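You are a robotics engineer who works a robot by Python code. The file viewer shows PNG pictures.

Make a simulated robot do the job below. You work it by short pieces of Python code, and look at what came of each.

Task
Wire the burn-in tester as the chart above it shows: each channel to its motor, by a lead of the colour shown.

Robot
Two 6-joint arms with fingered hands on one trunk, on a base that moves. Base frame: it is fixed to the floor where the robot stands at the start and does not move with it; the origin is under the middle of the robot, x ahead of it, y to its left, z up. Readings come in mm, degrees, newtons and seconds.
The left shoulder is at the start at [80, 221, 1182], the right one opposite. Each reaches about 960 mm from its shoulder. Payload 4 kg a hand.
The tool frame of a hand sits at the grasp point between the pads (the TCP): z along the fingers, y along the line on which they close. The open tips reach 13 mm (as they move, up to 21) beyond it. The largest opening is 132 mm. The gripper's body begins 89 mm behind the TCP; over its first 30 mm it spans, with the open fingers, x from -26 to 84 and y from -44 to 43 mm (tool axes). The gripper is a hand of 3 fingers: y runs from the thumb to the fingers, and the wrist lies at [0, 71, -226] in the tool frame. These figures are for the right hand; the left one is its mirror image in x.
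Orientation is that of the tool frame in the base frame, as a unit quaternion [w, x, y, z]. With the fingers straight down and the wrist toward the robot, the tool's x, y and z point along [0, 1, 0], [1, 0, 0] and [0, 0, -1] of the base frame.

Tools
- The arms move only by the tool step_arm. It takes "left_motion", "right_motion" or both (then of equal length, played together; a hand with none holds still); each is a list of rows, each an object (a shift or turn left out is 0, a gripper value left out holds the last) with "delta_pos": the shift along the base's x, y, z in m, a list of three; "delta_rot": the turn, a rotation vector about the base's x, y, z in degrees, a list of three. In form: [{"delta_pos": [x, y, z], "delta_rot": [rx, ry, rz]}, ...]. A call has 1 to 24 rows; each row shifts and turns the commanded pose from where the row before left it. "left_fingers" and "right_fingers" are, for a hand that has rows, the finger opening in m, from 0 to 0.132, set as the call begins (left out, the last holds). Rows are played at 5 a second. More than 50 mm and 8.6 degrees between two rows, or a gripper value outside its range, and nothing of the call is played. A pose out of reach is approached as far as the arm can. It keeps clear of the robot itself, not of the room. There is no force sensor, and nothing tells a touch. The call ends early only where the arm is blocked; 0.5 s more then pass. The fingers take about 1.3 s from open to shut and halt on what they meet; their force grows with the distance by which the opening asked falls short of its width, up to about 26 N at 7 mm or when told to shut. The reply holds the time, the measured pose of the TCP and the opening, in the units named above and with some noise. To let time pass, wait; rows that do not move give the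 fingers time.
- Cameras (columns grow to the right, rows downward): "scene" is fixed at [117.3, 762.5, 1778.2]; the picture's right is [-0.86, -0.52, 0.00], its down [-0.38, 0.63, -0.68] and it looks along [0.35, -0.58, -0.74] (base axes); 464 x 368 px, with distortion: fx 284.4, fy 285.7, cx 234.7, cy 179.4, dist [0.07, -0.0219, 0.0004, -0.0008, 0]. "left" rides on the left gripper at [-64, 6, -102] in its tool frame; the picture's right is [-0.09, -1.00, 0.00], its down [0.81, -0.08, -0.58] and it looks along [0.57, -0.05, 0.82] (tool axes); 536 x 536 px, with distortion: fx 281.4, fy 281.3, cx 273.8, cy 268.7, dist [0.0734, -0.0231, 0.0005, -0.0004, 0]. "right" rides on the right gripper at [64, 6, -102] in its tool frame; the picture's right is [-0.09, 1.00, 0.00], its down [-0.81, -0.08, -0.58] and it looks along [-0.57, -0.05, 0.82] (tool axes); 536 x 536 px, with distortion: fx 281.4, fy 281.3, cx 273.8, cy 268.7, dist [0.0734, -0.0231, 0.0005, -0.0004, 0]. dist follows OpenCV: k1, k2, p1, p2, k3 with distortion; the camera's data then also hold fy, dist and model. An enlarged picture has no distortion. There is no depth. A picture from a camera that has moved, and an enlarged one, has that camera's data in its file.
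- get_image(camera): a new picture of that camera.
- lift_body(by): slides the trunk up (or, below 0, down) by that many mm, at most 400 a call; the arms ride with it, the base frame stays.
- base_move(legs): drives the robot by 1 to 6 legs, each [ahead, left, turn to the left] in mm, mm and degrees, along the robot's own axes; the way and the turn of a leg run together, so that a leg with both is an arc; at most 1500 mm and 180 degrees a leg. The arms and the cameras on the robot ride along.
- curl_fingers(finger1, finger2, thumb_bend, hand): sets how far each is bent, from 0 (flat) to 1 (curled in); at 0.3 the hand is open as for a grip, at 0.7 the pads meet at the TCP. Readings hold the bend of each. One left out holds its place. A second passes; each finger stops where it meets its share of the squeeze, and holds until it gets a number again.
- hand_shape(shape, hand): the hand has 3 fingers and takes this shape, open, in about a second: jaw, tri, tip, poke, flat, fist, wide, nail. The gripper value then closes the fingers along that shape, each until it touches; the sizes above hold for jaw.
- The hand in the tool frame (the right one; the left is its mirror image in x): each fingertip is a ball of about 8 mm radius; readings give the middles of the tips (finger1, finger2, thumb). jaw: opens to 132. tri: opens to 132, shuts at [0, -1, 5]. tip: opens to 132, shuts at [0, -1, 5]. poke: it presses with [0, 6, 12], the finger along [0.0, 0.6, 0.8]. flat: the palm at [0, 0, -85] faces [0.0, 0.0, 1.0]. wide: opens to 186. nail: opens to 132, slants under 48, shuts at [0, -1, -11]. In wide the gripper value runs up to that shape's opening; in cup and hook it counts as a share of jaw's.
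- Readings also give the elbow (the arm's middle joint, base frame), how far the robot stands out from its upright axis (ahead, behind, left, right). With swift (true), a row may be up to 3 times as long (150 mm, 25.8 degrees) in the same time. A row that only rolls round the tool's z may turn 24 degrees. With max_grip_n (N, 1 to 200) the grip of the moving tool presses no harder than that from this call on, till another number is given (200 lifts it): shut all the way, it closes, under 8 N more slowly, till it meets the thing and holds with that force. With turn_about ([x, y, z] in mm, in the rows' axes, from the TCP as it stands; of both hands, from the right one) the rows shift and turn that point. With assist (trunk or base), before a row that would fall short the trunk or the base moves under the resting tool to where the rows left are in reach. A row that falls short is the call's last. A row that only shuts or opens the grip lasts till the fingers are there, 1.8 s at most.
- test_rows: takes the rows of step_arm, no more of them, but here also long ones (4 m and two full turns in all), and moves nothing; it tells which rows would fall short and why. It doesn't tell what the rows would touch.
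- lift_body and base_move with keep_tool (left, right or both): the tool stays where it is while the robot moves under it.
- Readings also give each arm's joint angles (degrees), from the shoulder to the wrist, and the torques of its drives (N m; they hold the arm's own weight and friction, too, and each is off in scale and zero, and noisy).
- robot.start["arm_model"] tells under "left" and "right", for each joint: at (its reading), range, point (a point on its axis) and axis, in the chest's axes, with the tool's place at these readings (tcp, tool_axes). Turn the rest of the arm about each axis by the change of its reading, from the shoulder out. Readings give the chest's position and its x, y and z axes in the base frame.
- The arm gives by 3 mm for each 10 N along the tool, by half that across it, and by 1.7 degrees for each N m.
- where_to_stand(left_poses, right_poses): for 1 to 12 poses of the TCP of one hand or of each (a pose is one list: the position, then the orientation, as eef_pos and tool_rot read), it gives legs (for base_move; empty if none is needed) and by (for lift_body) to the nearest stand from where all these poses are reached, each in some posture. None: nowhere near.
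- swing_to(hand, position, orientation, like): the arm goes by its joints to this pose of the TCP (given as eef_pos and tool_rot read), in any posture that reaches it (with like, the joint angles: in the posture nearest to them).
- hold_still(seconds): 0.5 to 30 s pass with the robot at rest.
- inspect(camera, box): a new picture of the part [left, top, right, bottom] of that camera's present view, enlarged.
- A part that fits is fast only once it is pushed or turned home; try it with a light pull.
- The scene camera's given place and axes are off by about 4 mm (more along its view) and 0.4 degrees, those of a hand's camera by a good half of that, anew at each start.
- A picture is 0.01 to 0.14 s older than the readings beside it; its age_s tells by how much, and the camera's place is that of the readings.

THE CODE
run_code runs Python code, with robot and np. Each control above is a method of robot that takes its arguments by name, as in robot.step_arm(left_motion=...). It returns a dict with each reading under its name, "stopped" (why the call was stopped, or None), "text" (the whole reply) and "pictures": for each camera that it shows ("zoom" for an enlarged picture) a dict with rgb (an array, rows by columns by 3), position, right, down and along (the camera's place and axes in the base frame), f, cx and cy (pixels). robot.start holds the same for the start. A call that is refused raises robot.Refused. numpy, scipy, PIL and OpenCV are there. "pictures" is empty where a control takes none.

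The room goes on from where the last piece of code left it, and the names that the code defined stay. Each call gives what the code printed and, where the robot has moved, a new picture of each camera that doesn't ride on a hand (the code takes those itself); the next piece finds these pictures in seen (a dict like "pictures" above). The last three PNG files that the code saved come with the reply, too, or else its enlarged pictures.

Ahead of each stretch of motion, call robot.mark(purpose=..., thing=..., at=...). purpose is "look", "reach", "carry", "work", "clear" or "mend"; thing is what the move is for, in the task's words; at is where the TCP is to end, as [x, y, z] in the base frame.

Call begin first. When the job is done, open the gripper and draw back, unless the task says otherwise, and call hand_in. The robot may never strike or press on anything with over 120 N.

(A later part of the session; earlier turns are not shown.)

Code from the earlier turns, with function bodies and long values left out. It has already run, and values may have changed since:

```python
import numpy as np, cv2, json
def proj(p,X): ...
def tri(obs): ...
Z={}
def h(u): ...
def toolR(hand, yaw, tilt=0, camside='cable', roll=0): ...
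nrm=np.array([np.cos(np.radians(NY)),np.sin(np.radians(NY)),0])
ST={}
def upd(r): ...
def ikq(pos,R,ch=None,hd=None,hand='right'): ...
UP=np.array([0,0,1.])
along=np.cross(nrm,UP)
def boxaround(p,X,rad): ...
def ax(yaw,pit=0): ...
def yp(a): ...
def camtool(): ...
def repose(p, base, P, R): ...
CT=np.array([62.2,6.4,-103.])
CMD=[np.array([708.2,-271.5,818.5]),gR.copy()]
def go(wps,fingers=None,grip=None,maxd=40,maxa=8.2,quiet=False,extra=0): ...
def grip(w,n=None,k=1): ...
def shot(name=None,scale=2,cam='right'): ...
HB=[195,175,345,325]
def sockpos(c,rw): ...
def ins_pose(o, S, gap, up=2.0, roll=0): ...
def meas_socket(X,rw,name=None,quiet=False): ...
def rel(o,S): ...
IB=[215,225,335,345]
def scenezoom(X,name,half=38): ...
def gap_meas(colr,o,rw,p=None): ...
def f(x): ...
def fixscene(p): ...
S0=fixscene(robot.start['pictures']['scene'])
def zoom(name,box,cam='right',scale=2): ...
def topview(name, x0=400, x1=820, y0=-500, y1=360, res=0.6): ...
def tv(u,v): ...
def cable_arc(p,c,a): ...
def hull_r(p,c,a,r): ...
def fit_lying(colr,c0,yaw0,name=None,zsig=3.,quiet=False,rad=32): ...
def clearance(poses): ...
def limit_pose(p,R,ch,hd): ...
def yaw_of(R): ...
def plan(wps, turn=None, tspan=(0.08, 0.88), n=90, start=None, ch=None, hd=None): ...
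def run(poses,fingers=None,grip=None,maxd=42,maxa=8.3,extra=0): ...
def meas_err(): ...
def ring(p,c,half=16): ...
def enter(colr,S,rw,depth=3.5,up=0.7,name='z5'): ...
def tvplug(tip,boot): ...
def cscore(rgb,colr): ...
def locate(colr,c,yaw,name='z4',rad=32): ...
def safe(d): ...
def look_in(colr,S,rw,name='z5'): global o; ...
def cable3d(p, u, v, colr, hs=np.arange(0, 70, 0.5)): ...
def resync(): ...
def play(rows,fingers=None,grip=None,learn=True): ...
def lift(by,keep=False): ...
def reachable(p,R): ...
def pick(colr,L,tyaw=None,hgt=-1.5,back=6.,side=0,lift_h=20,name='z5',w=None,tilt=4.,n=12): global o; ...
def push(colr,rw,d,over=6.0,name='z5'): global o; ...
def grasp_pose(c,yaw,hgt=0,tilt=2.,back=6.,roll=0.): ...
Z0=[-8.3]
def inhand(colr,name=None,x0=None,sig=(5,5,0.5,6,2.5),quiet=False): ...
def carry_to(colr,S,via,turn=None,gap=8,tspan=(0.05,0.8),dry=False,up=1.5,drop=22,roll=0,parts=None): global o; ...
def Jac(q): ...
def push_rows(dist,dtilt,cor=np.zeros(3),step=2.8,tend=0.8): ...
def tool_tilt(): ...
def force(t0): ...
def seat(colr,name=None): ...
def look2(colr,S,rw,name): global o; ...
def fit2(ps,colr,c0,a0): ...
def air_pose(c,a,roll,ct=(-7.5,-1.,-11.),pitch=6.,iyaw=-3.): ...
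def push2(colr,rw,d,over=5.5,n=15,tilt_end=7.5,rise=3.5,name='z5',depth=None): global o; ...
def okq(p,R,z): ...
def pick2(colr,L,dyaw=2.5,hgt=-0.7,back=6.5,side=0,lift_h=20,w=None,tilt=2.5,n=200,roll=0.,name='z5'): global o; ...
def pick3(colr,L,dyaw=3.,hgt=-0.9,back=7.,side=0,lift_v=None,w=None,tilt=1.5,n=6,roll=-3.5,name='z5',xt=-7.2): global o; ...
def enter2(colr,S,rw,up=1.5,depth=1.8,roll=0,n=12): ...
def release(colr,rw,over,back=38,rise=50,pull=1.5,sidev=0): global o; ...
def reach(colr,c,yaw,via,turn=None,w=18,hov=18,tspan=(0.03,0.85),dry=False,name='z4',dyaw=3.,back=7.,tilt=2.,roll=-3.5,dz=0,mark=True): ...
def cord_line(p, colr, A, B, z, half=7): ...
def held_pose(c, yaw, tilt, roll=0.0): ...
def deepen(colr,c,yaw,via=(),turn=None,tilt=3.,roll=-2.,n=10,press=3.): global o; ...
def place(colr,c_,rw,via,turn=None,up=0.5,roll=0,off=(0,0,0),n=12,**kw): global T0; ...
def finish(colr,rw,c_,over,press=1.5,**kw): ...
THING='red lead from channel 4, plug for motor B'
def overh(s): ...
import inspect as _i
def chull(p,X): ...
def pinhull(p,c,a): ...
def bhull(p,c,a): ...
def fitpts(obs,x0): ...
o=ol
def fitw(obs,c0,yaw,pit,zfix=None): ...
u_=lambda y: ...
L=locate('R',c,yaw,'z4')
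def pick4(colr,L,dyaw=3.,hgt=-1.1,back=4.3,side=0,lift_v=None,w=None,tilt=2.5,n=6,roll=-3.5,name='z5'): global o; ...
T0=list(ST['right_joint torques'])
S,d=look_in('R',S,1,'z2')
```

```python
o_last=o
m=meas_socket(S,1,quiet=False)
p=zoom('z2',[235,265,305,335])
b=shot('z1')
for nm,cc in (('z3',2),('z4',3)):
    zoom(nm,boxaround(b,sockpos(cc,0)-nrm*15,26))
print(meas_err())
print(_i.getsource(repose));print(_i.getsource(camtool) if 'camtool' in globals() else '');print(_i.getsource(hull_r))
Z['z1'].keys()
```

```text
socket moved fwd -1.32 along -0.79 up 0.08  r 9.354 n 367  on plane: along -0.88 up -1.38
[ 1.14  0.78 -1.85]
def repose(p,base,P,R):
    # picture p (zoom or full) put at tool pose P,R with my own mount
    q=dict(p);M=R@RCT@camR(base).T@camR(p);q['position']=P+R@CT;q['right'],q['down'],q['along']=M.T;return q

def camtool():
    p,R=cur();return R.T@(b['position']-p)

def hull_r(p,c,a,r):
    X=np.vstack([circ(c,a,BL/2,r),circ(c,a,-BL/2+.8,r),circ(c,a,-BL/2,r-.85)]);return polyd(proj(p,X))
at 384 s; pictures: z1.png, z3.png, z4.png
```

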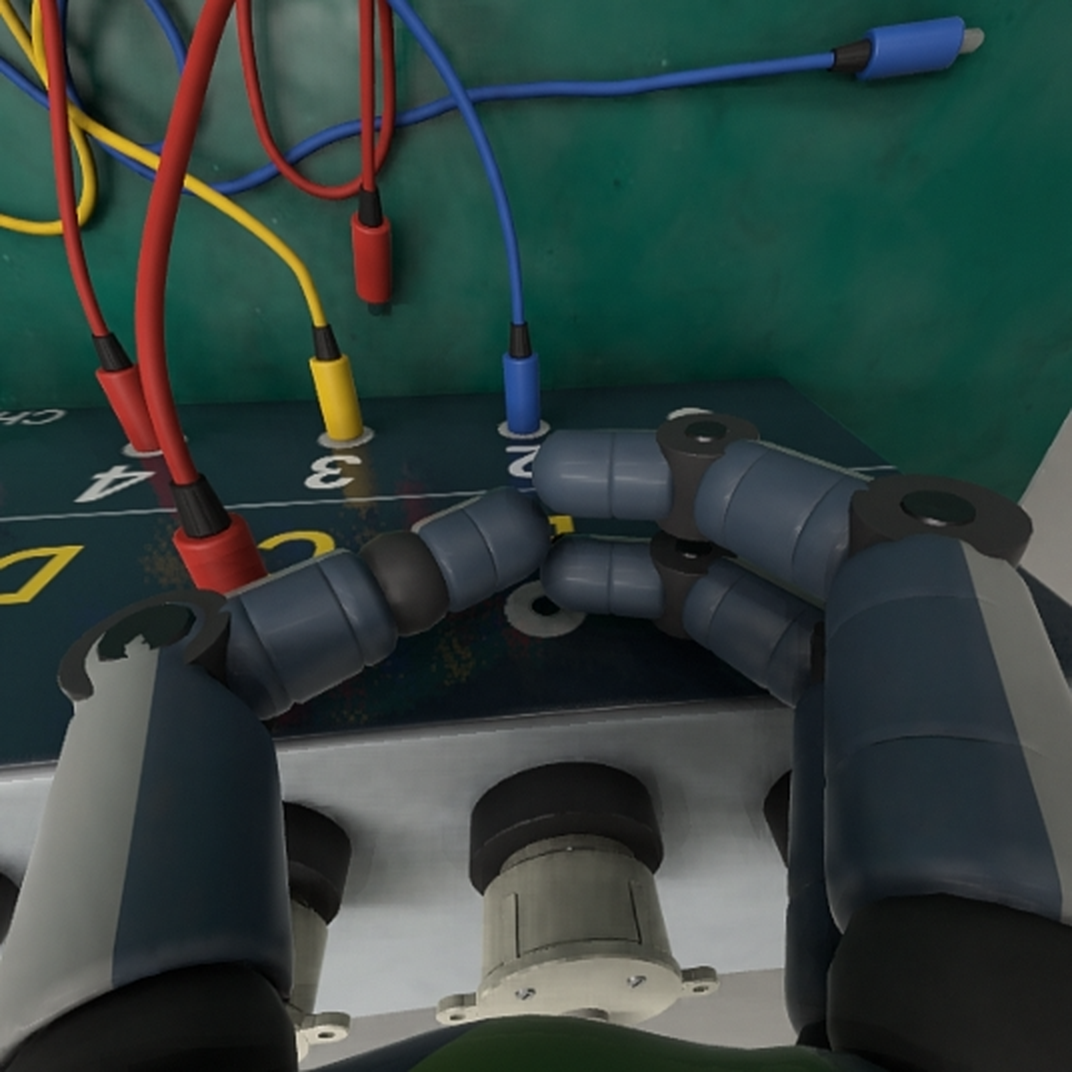

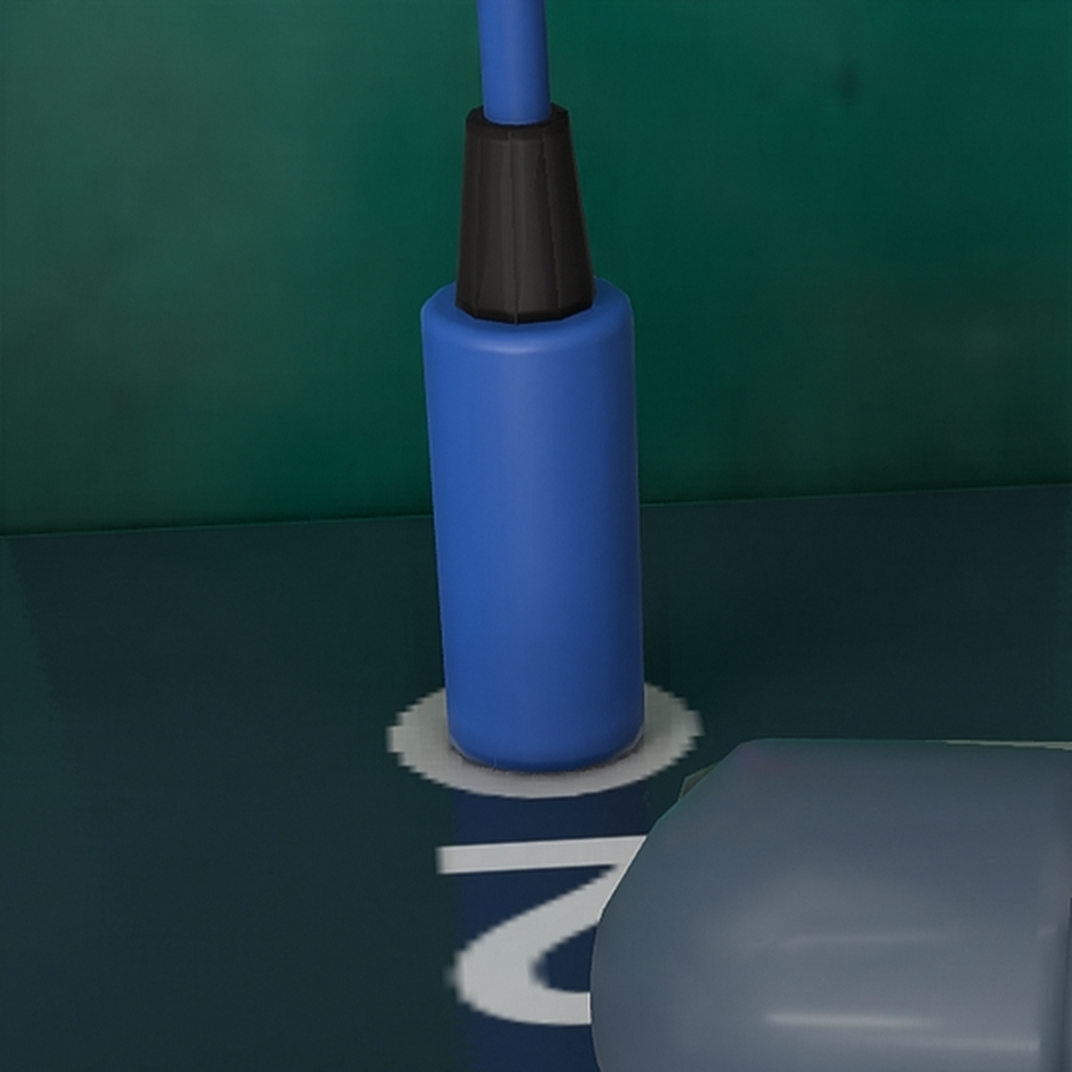

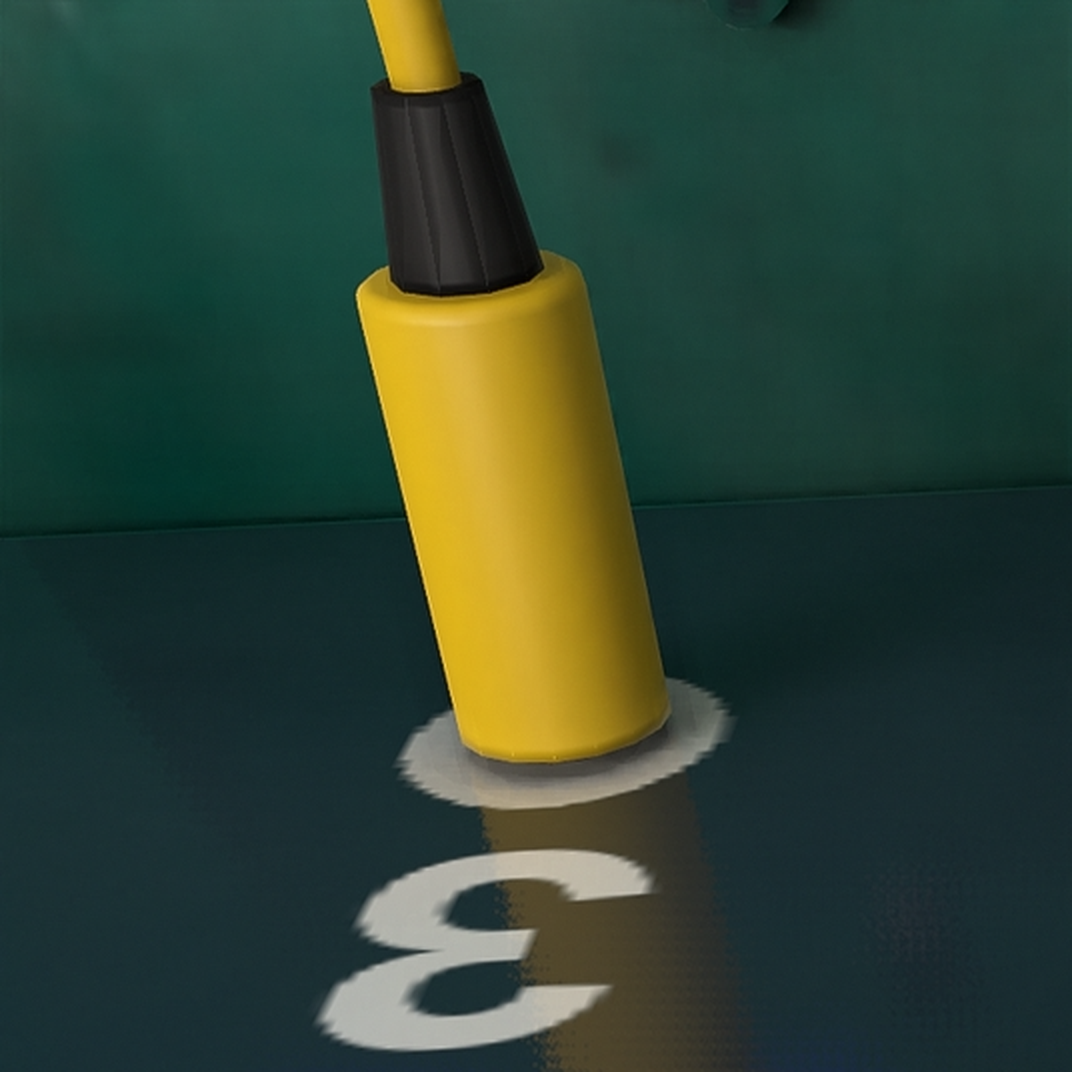

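```python
print(CT)
b=shot();ph=zoom('z2',[130,50,250,170]);psn=scenezoom([680,140,825],'z3',half=38);topview('top',res=0.55)
```

```text
[  62.2    6.4 -103. ]
at 384 s; pictures: z2.png, z3.png, top.png
```

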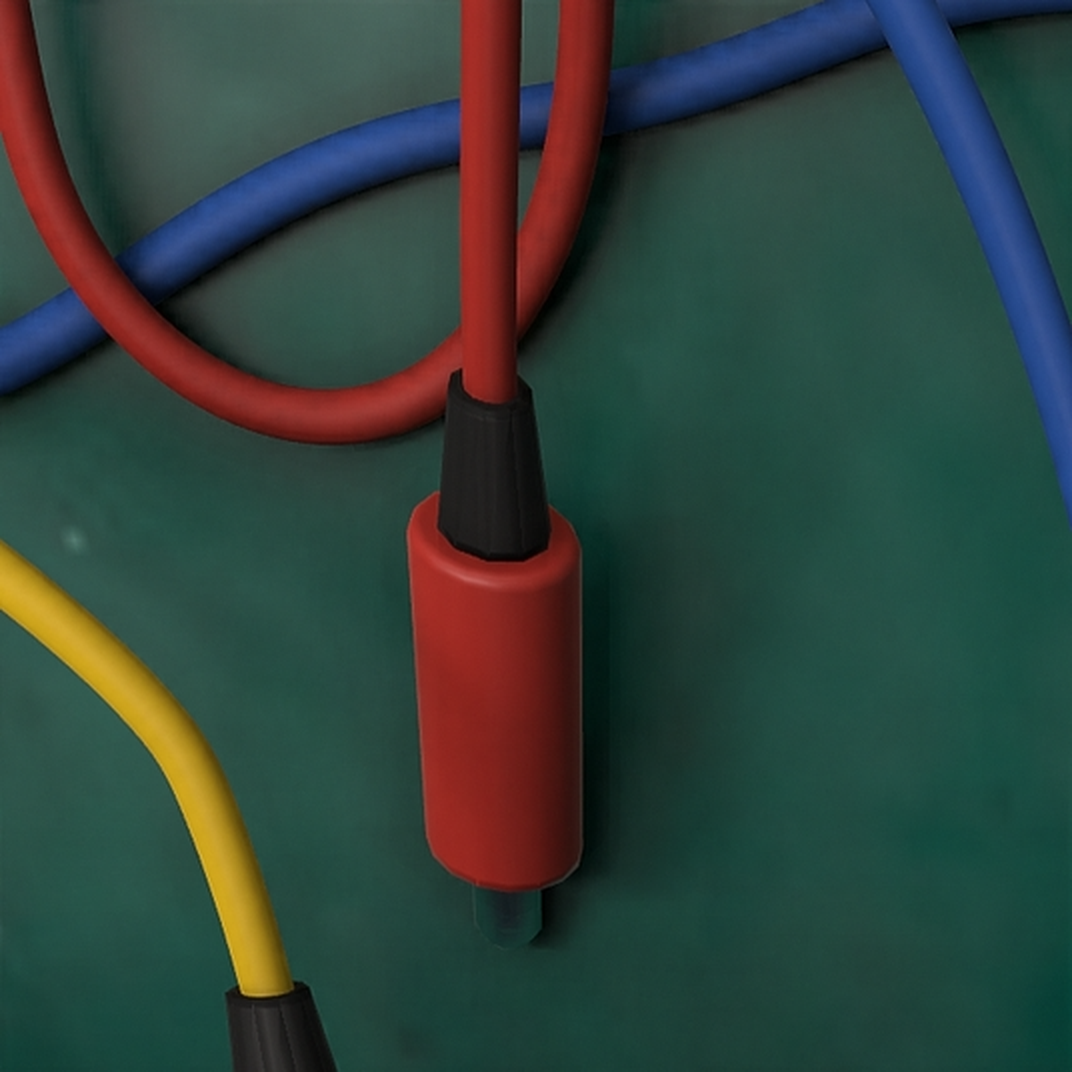

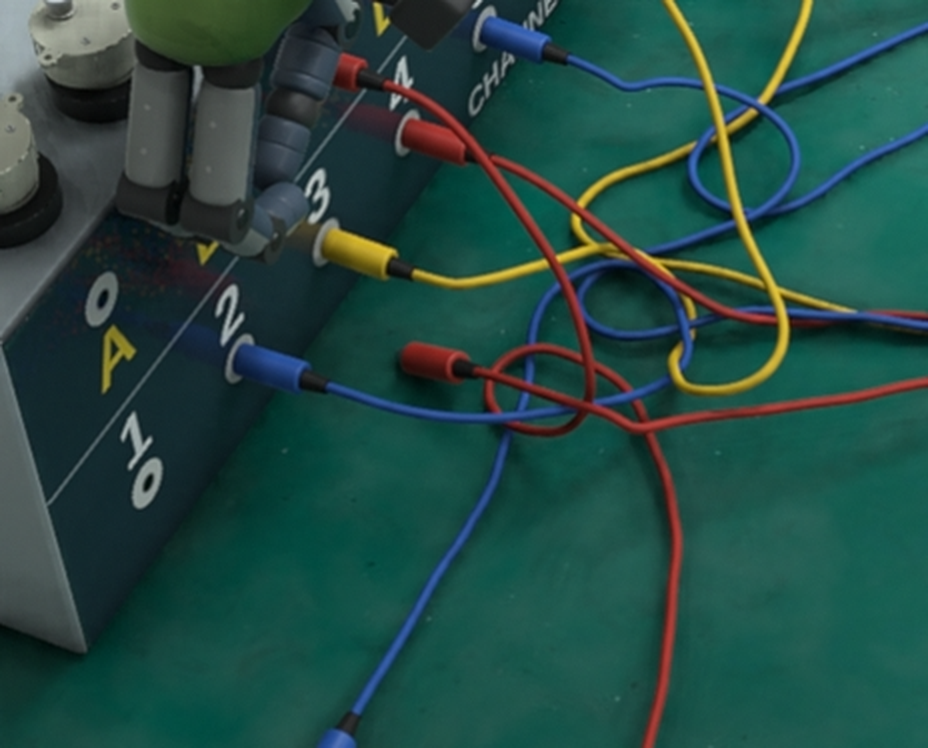

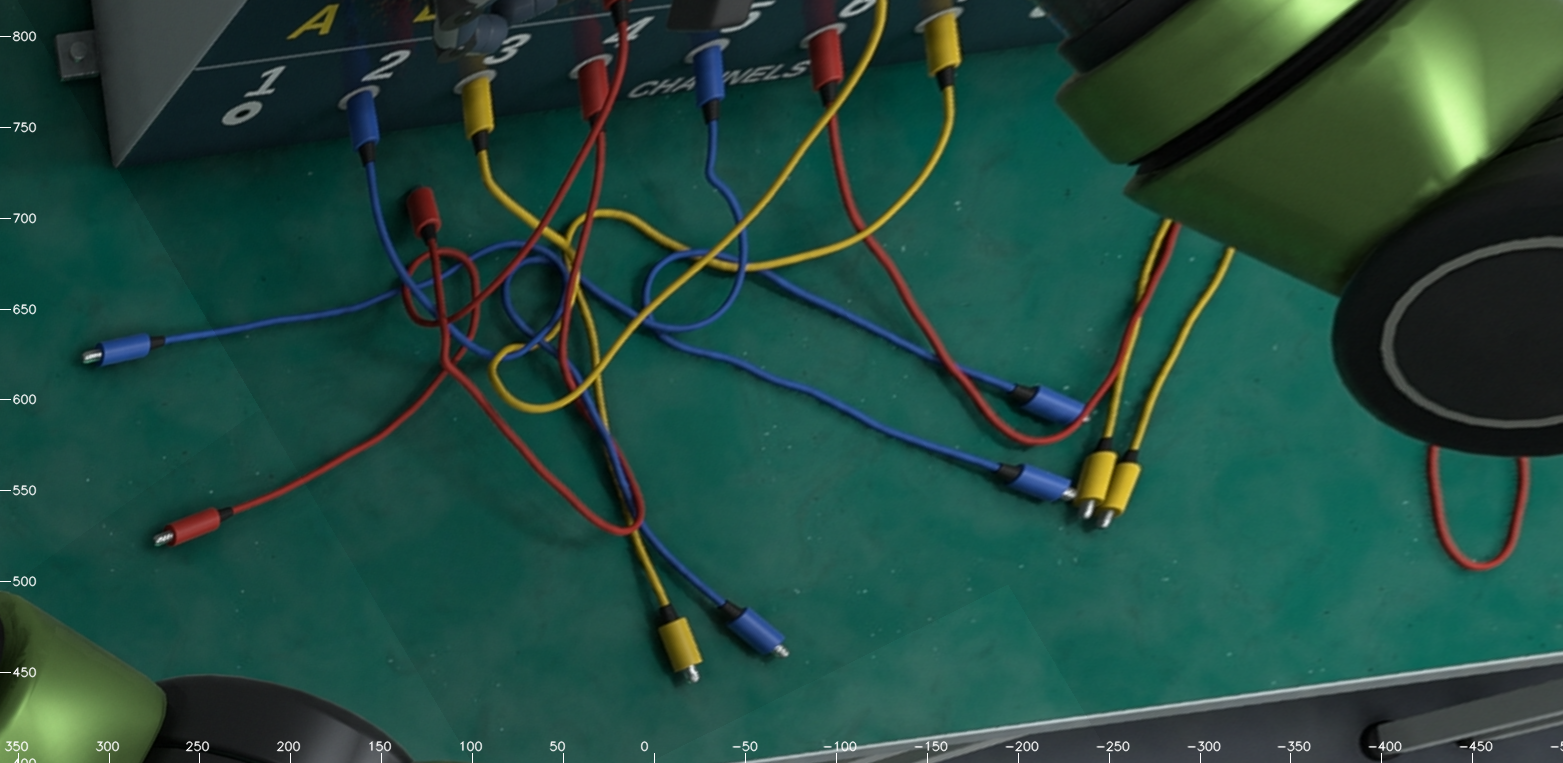

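```python
Pn=np.array([600,138,945.]);Rn=toolR('right',25,4,roll=3)
ps=plan([CMD[0]-25*nrm+14*UP,(Pn,Rn)],tspan=(0.2,1.0))
robot.mark(purpose='mend',thing=THING,at=Pn.tolist())
run(ps,grip=200,fingers=20)
upd(robot.hand_shape(shape='jaw',hand='right'));print(ST['right_fingertips'],ST['right_gripper_width'],ST['time'] if 'time' in ST else '')
b=shot('z1');topview('top',res=0.55);print(meas_err())
```

```text
plan: turn 13, margin 5 jump 1, most lean 8, end off 4.3, clearance 0, lowest 931 [ -31.   11.   94.  -38. -110.  -75.]
t 385.0 rows 4 cmd [600. 138. 945.] meas-cmd [ 0.3  1.3 -0.9] [ 0.04 -0.35  0.53] w 19.9 [ -31.   10.   94.  -38. -110.  -75.]
[[11.6, 73.3, 5.6], [-13.1, 73.0, 5.1], [0.9, -72.4, 5.0]] 132.0 385.9
[ 1.16  1.8  -1.53]
at 386 s; pictures: scene, z1.png, top.png
```

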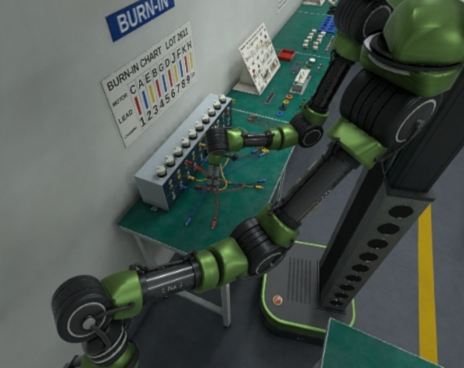

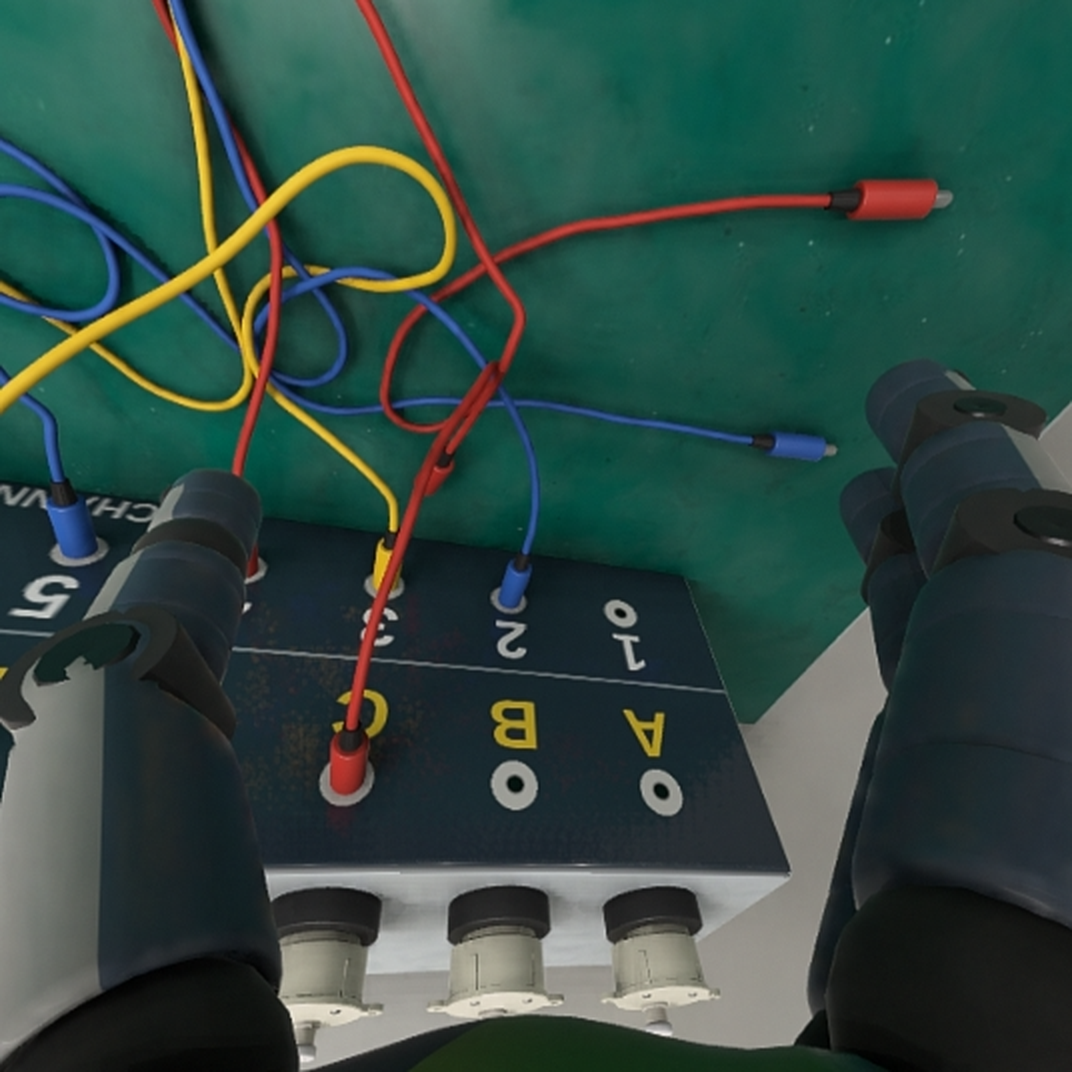

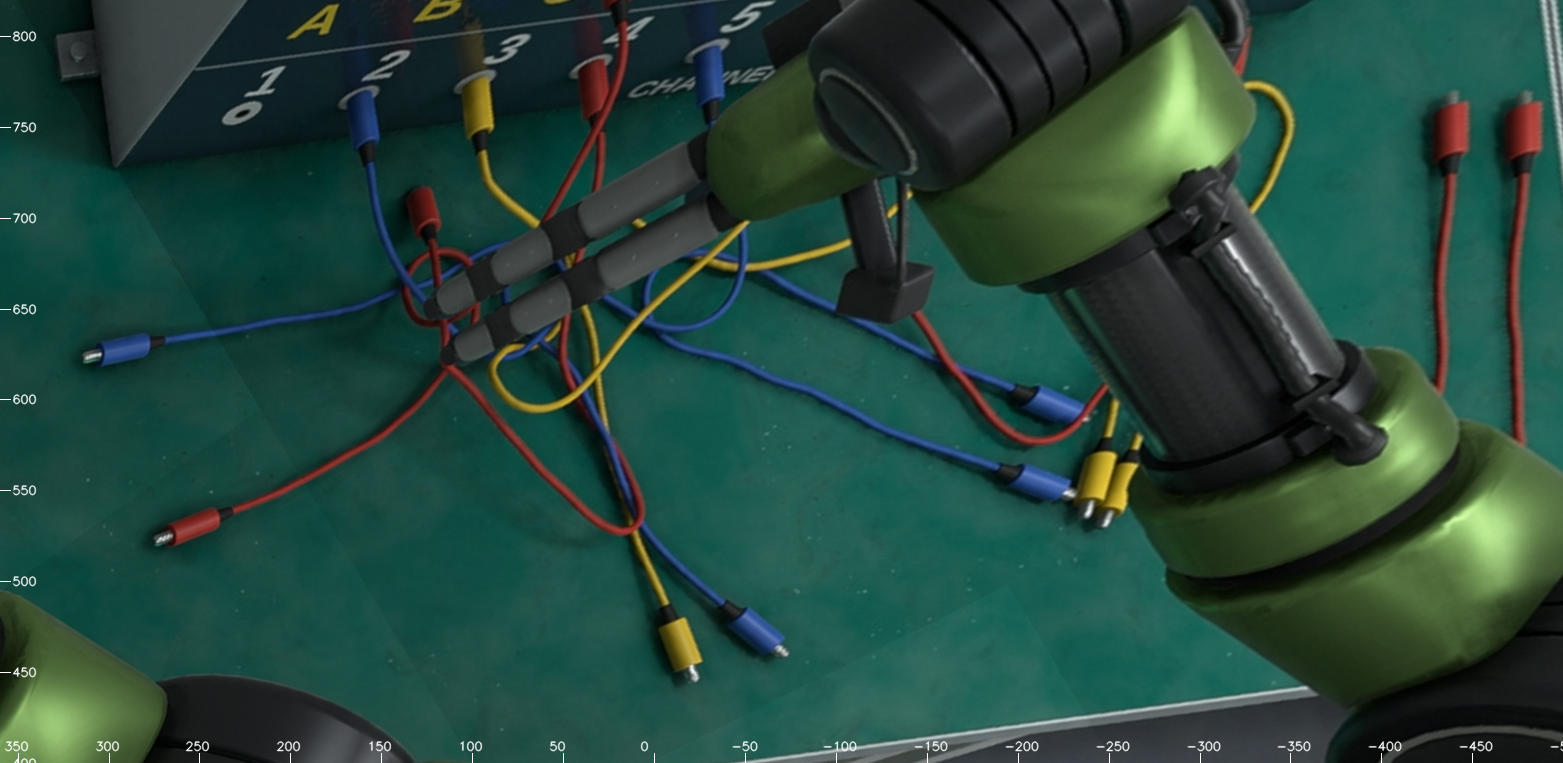

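```python
b=Z['z1'];hs=np.arange(0,90,0.5)
print('kink',tri([(b,h(520),h(313)),(S0,*proj(S0,tv(446,364)*[1,1,0]+[0,0,804])[0])]))
for uv in [(512,345),(519,313),(505,290),(482,255),(462,212),(440,160),(410,95)]: print('R2',uv,cable3d(b,*uv,'R',hs))
for uv in [(492,368),(470,400)]: print('R1',uv,cable3d(b,*uv,'R',hs))
for uv in [(470,345),(440,312),(410,290)]: print('B',uv,cable3d(b,*uv,'B',hs))
for uv in [(450,235),(440,270),(400,287),(425,175)]: print('Y',uv,cable3d(b,*uv,'Y',hs))
zoom('z2',[190,110,310,230]);scenezoom([630,130,840],'z3',half=38)
```

```text
kink (array([601.62, 137.38, 837.96]), [0.6244747872341105, 0.6244747872339668])
R2 (512, 345) [[612.5, 138.4, 838.5]]
R2 (519, 313) [[600.8, 136.8, 838.8]]
R2 (505, 290) [[600.9, 132.0, 821.0], [595.7, 129.8, 837.8]]
R2 (482, 255) [[589.2, 119.6, 834.2]]
R2 (462, 212) [[580.3, 110.1, 832.0], [568.0, 108.2, 886.8]]
R2 (440, 160) [[570.0, 100.2, 831.0], [561.1, 100.9, 882.2]]
R2 (410, 95) [[558.7, 88.6, 829.8], [553.0, 92.0, 878.2]]
R1 (492, 368) [[629.1, 136.4, 825.5], [626.7, 135.6, 831.0], [617.2, 132.2, 852.2]]
R1 (470, 400) [[657.7, 135.5, 802.2]]
B (470, 345) []
B (440, 312) [[600.1, 110.2, 865.8]]
B (410, 290) [[607.4, 100.2, 837.8], [598.7, 100.6, 861.5]]
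Y (450, 235) [[586.0, 108.1, 839.8]]
Y (440, 270) [[599.6, 108.0, 831.5]]
Y (400, 287) [[615.5, 96.3, 816.2], [589.2, 98.5, 888.0]]
Y (425, 175) [[568.7, 98.0, 864.5]]
at 386 s; pictures: z2.png, z3.png
```

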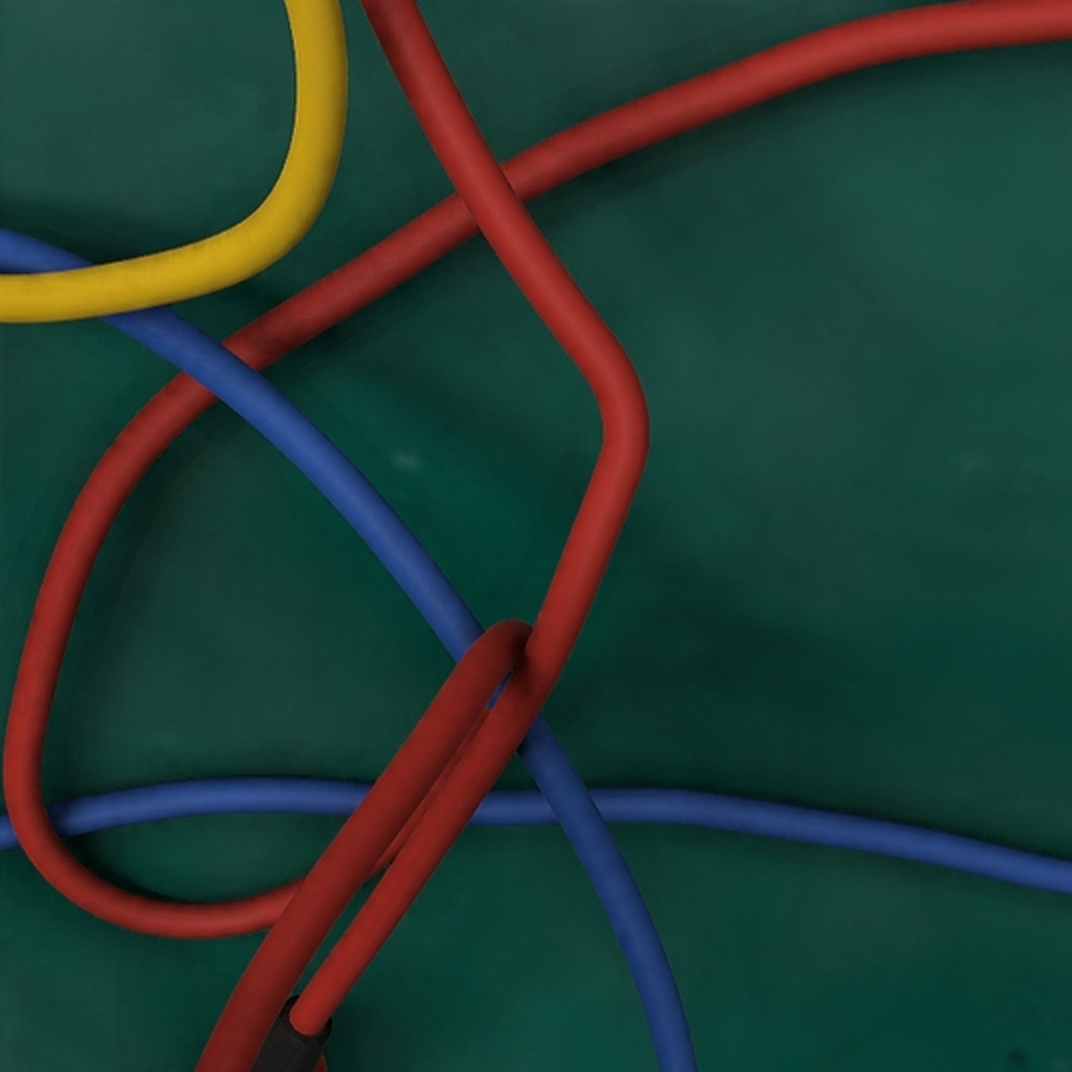

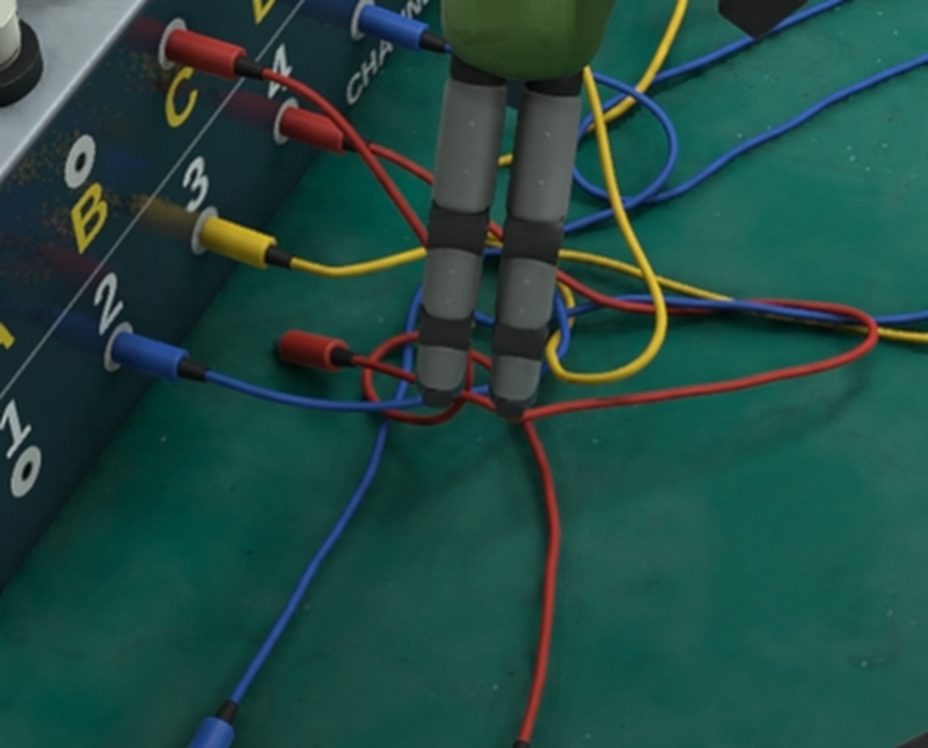

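```python
HANDPTS=np.array([[12,19,13],[-12,19,13],[0,-19,12],[20,28,3],[-20,28,3],[22,34,-22],[-22,34,-22],[0,-36,-25],[25,62,-55],[-25,62,-55],[12,-66,-55],[-12,-66,-55],[84,-10,-92],[84,22,-92],[-36,0,-115],[-28,45,-90],[-28,-45,-90],[-50,71,-226],[50,71,-226],[0,125,-226],[-30,0,7.]])
Cc=np.array([600.5,135.5,838.5]);Rc=toolR('right',25,0,roll=3);e=meas_err()
Pc=Cc-e*[0,0,1]-Rc@np.array([0,-0.5,1.5])
ps=plan([Pc+UP*45,(Pc+UP*2,Rc)],tspan=(0.,0.6))
play([{'delta_pos':[0,0,-0.004]}]*4,15,200)
ps=plan([Pc+UP*45,(Pc+UP*2,Rc)],tspan=(0.,0.6))
run(ps,maxd=24,extra=1)
p=zoom('z2',[195,150,345,300]);shot('z1');scenezoom(Cc+UP*30,'z3',half=38)
print(ST['right_fingertips'],ST['right_bend'])
```

```text
plan: turn -2, margin 5 jump 0, most lean 8, end off 0.0, clearance 105, lowest 831 [ -30.   16.   70.  -34. -101.  -67.]
plan: turn -2, margin 7 jump 0, most lean 8, end off 0.0, clearance 105, lowest 831 [ -30.   16.   70.  -34. -101.  -67.]
t 388.8 rows 4 cmd [600.32 135.88 843.55] meas-cmd [-0.02 -0.38 -0.65] [ 0.13 -0.31  0.89] w 14.8 [ -30.   15.   71.  -34. -101.  -68.]
[[12.0, 14.6, 5.3], [-12.0, 15.0, 4.5], [0.4, -15.8, 4.4]] [0.66, 0.66, 0.65]
at 389 s; pictures: scene, z2.png, z1.png, z3.png
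```

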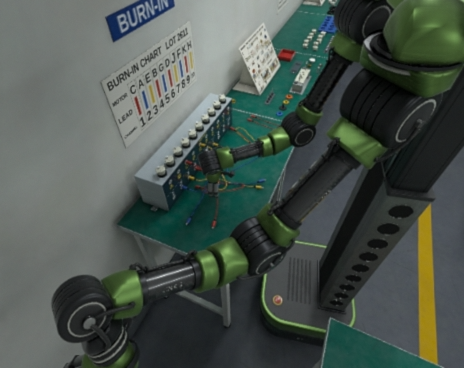

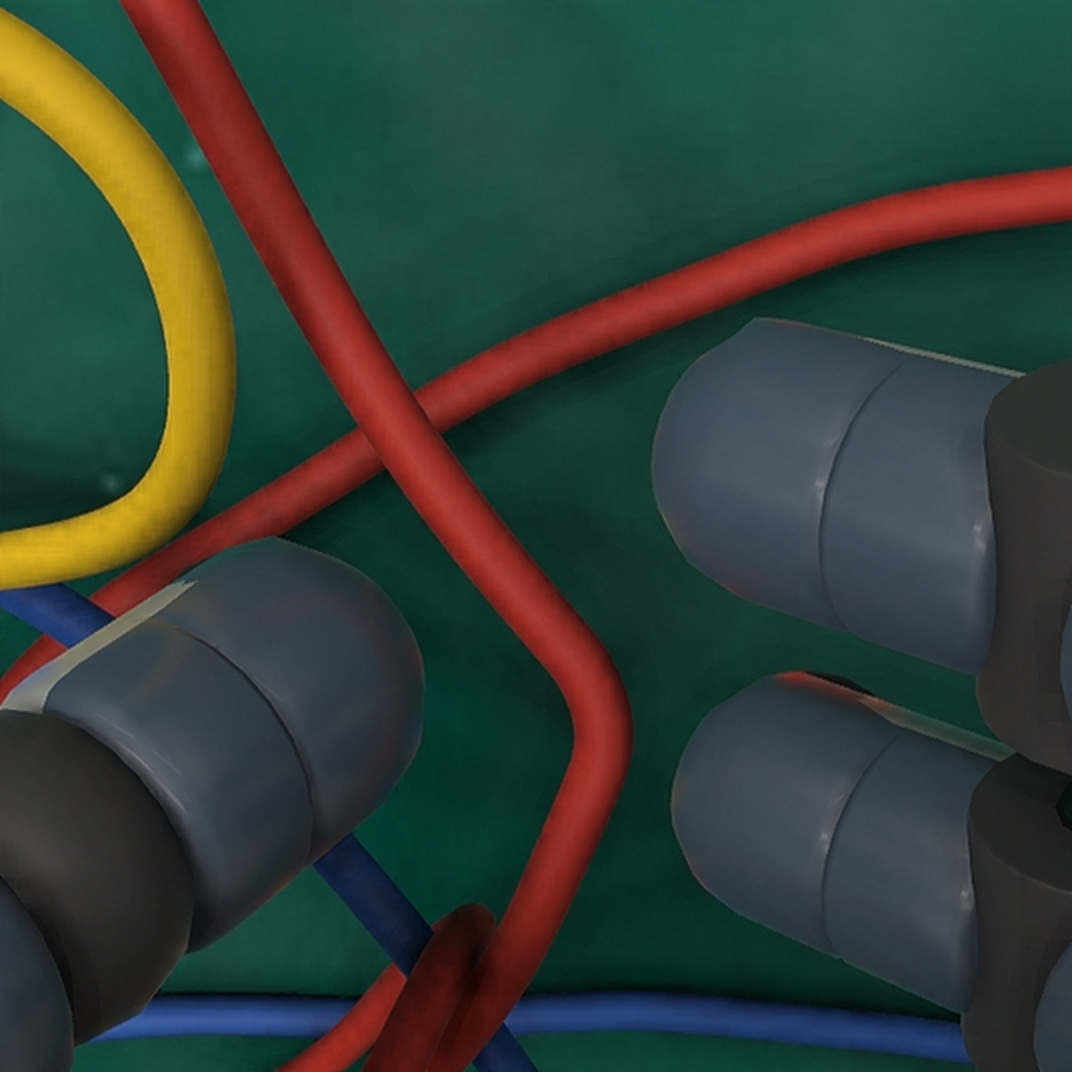

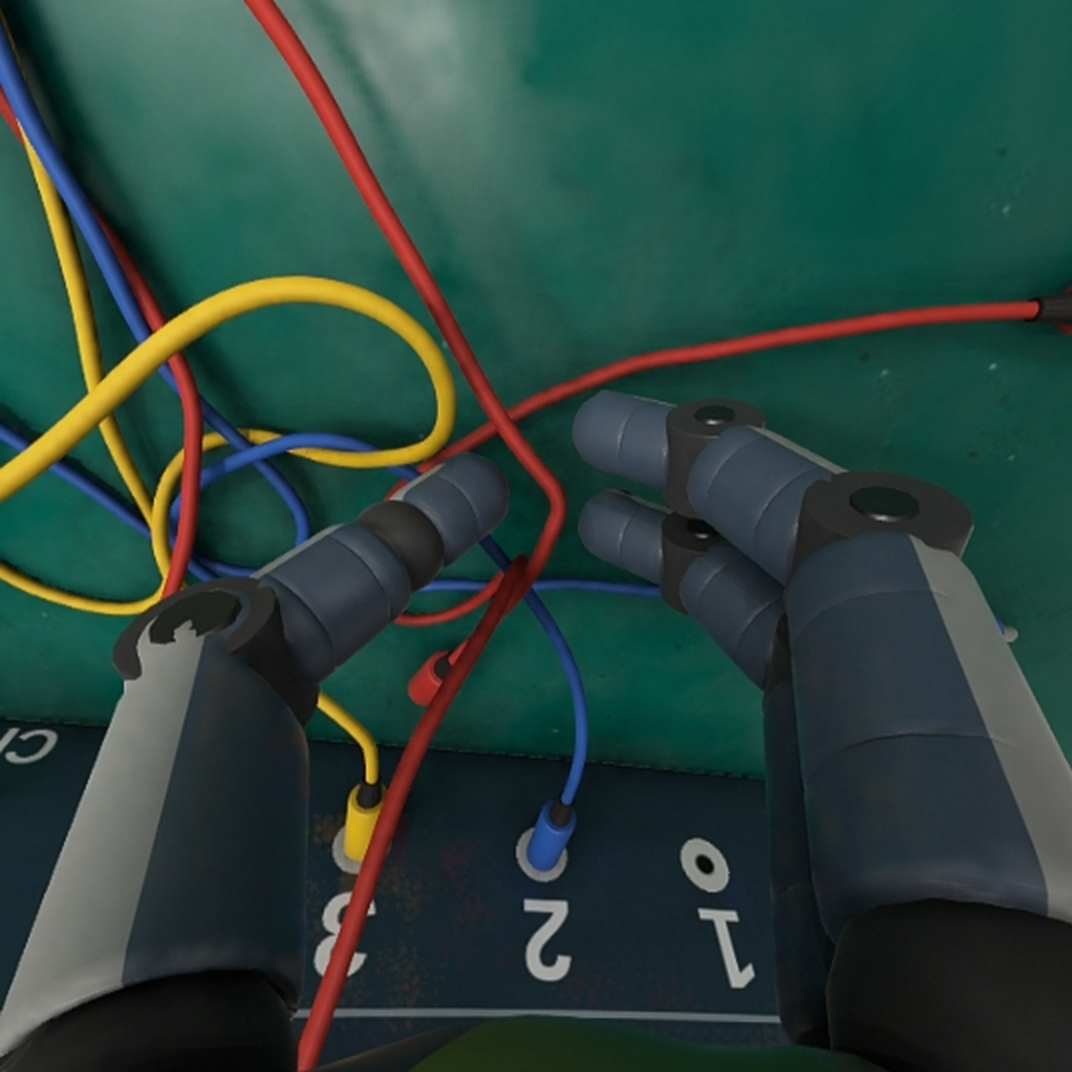

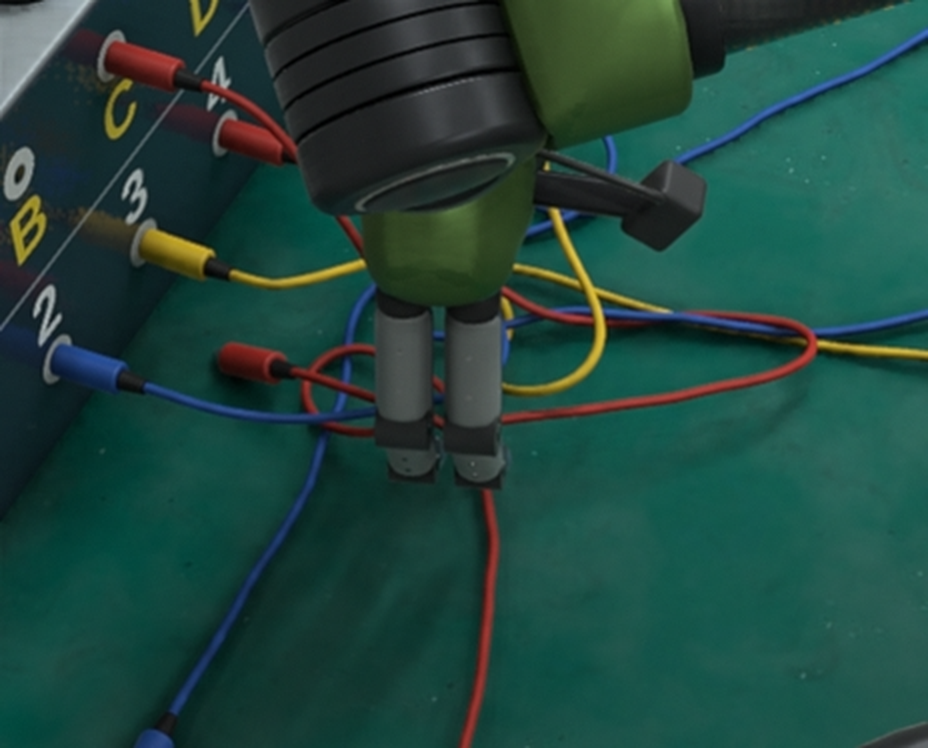

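```python
go([(CMD[0]-UP*1.5+CMD[1][:,1]*1.0,CMD[1])],maxd=5,quiet=True)
grip(2.5,5);zoom('z2',[195,150,345,300])
go([(CMD[0]+UP*22-ax(25)*3,CMD[1])],maxd=9)
zoom('z3',[195,150,345,300]);shot('z1');print(ST['right_fingertips'])
```

```text
t 390.9 w 0.1 [[11.8, 3.7, 6.9], [-12.6, 3.5, 6.2], [0.6, -7.1, 4.4]] meas-cmd [ 0.7   1.21 -1.71]
t 392.1 cmd [597.18 135.52 864.11] meas-cmd [-0.78  0.28 -0.11] [ 0.26 -0.4   0.89] w 0.1
[[11.8, 3.7, 6.9], [-12.5, 3.5, 7.6], [0.6, -7.1, 4.4]]
at 392 s; pictures: scene, z2.png, z3.png, z1.png
```

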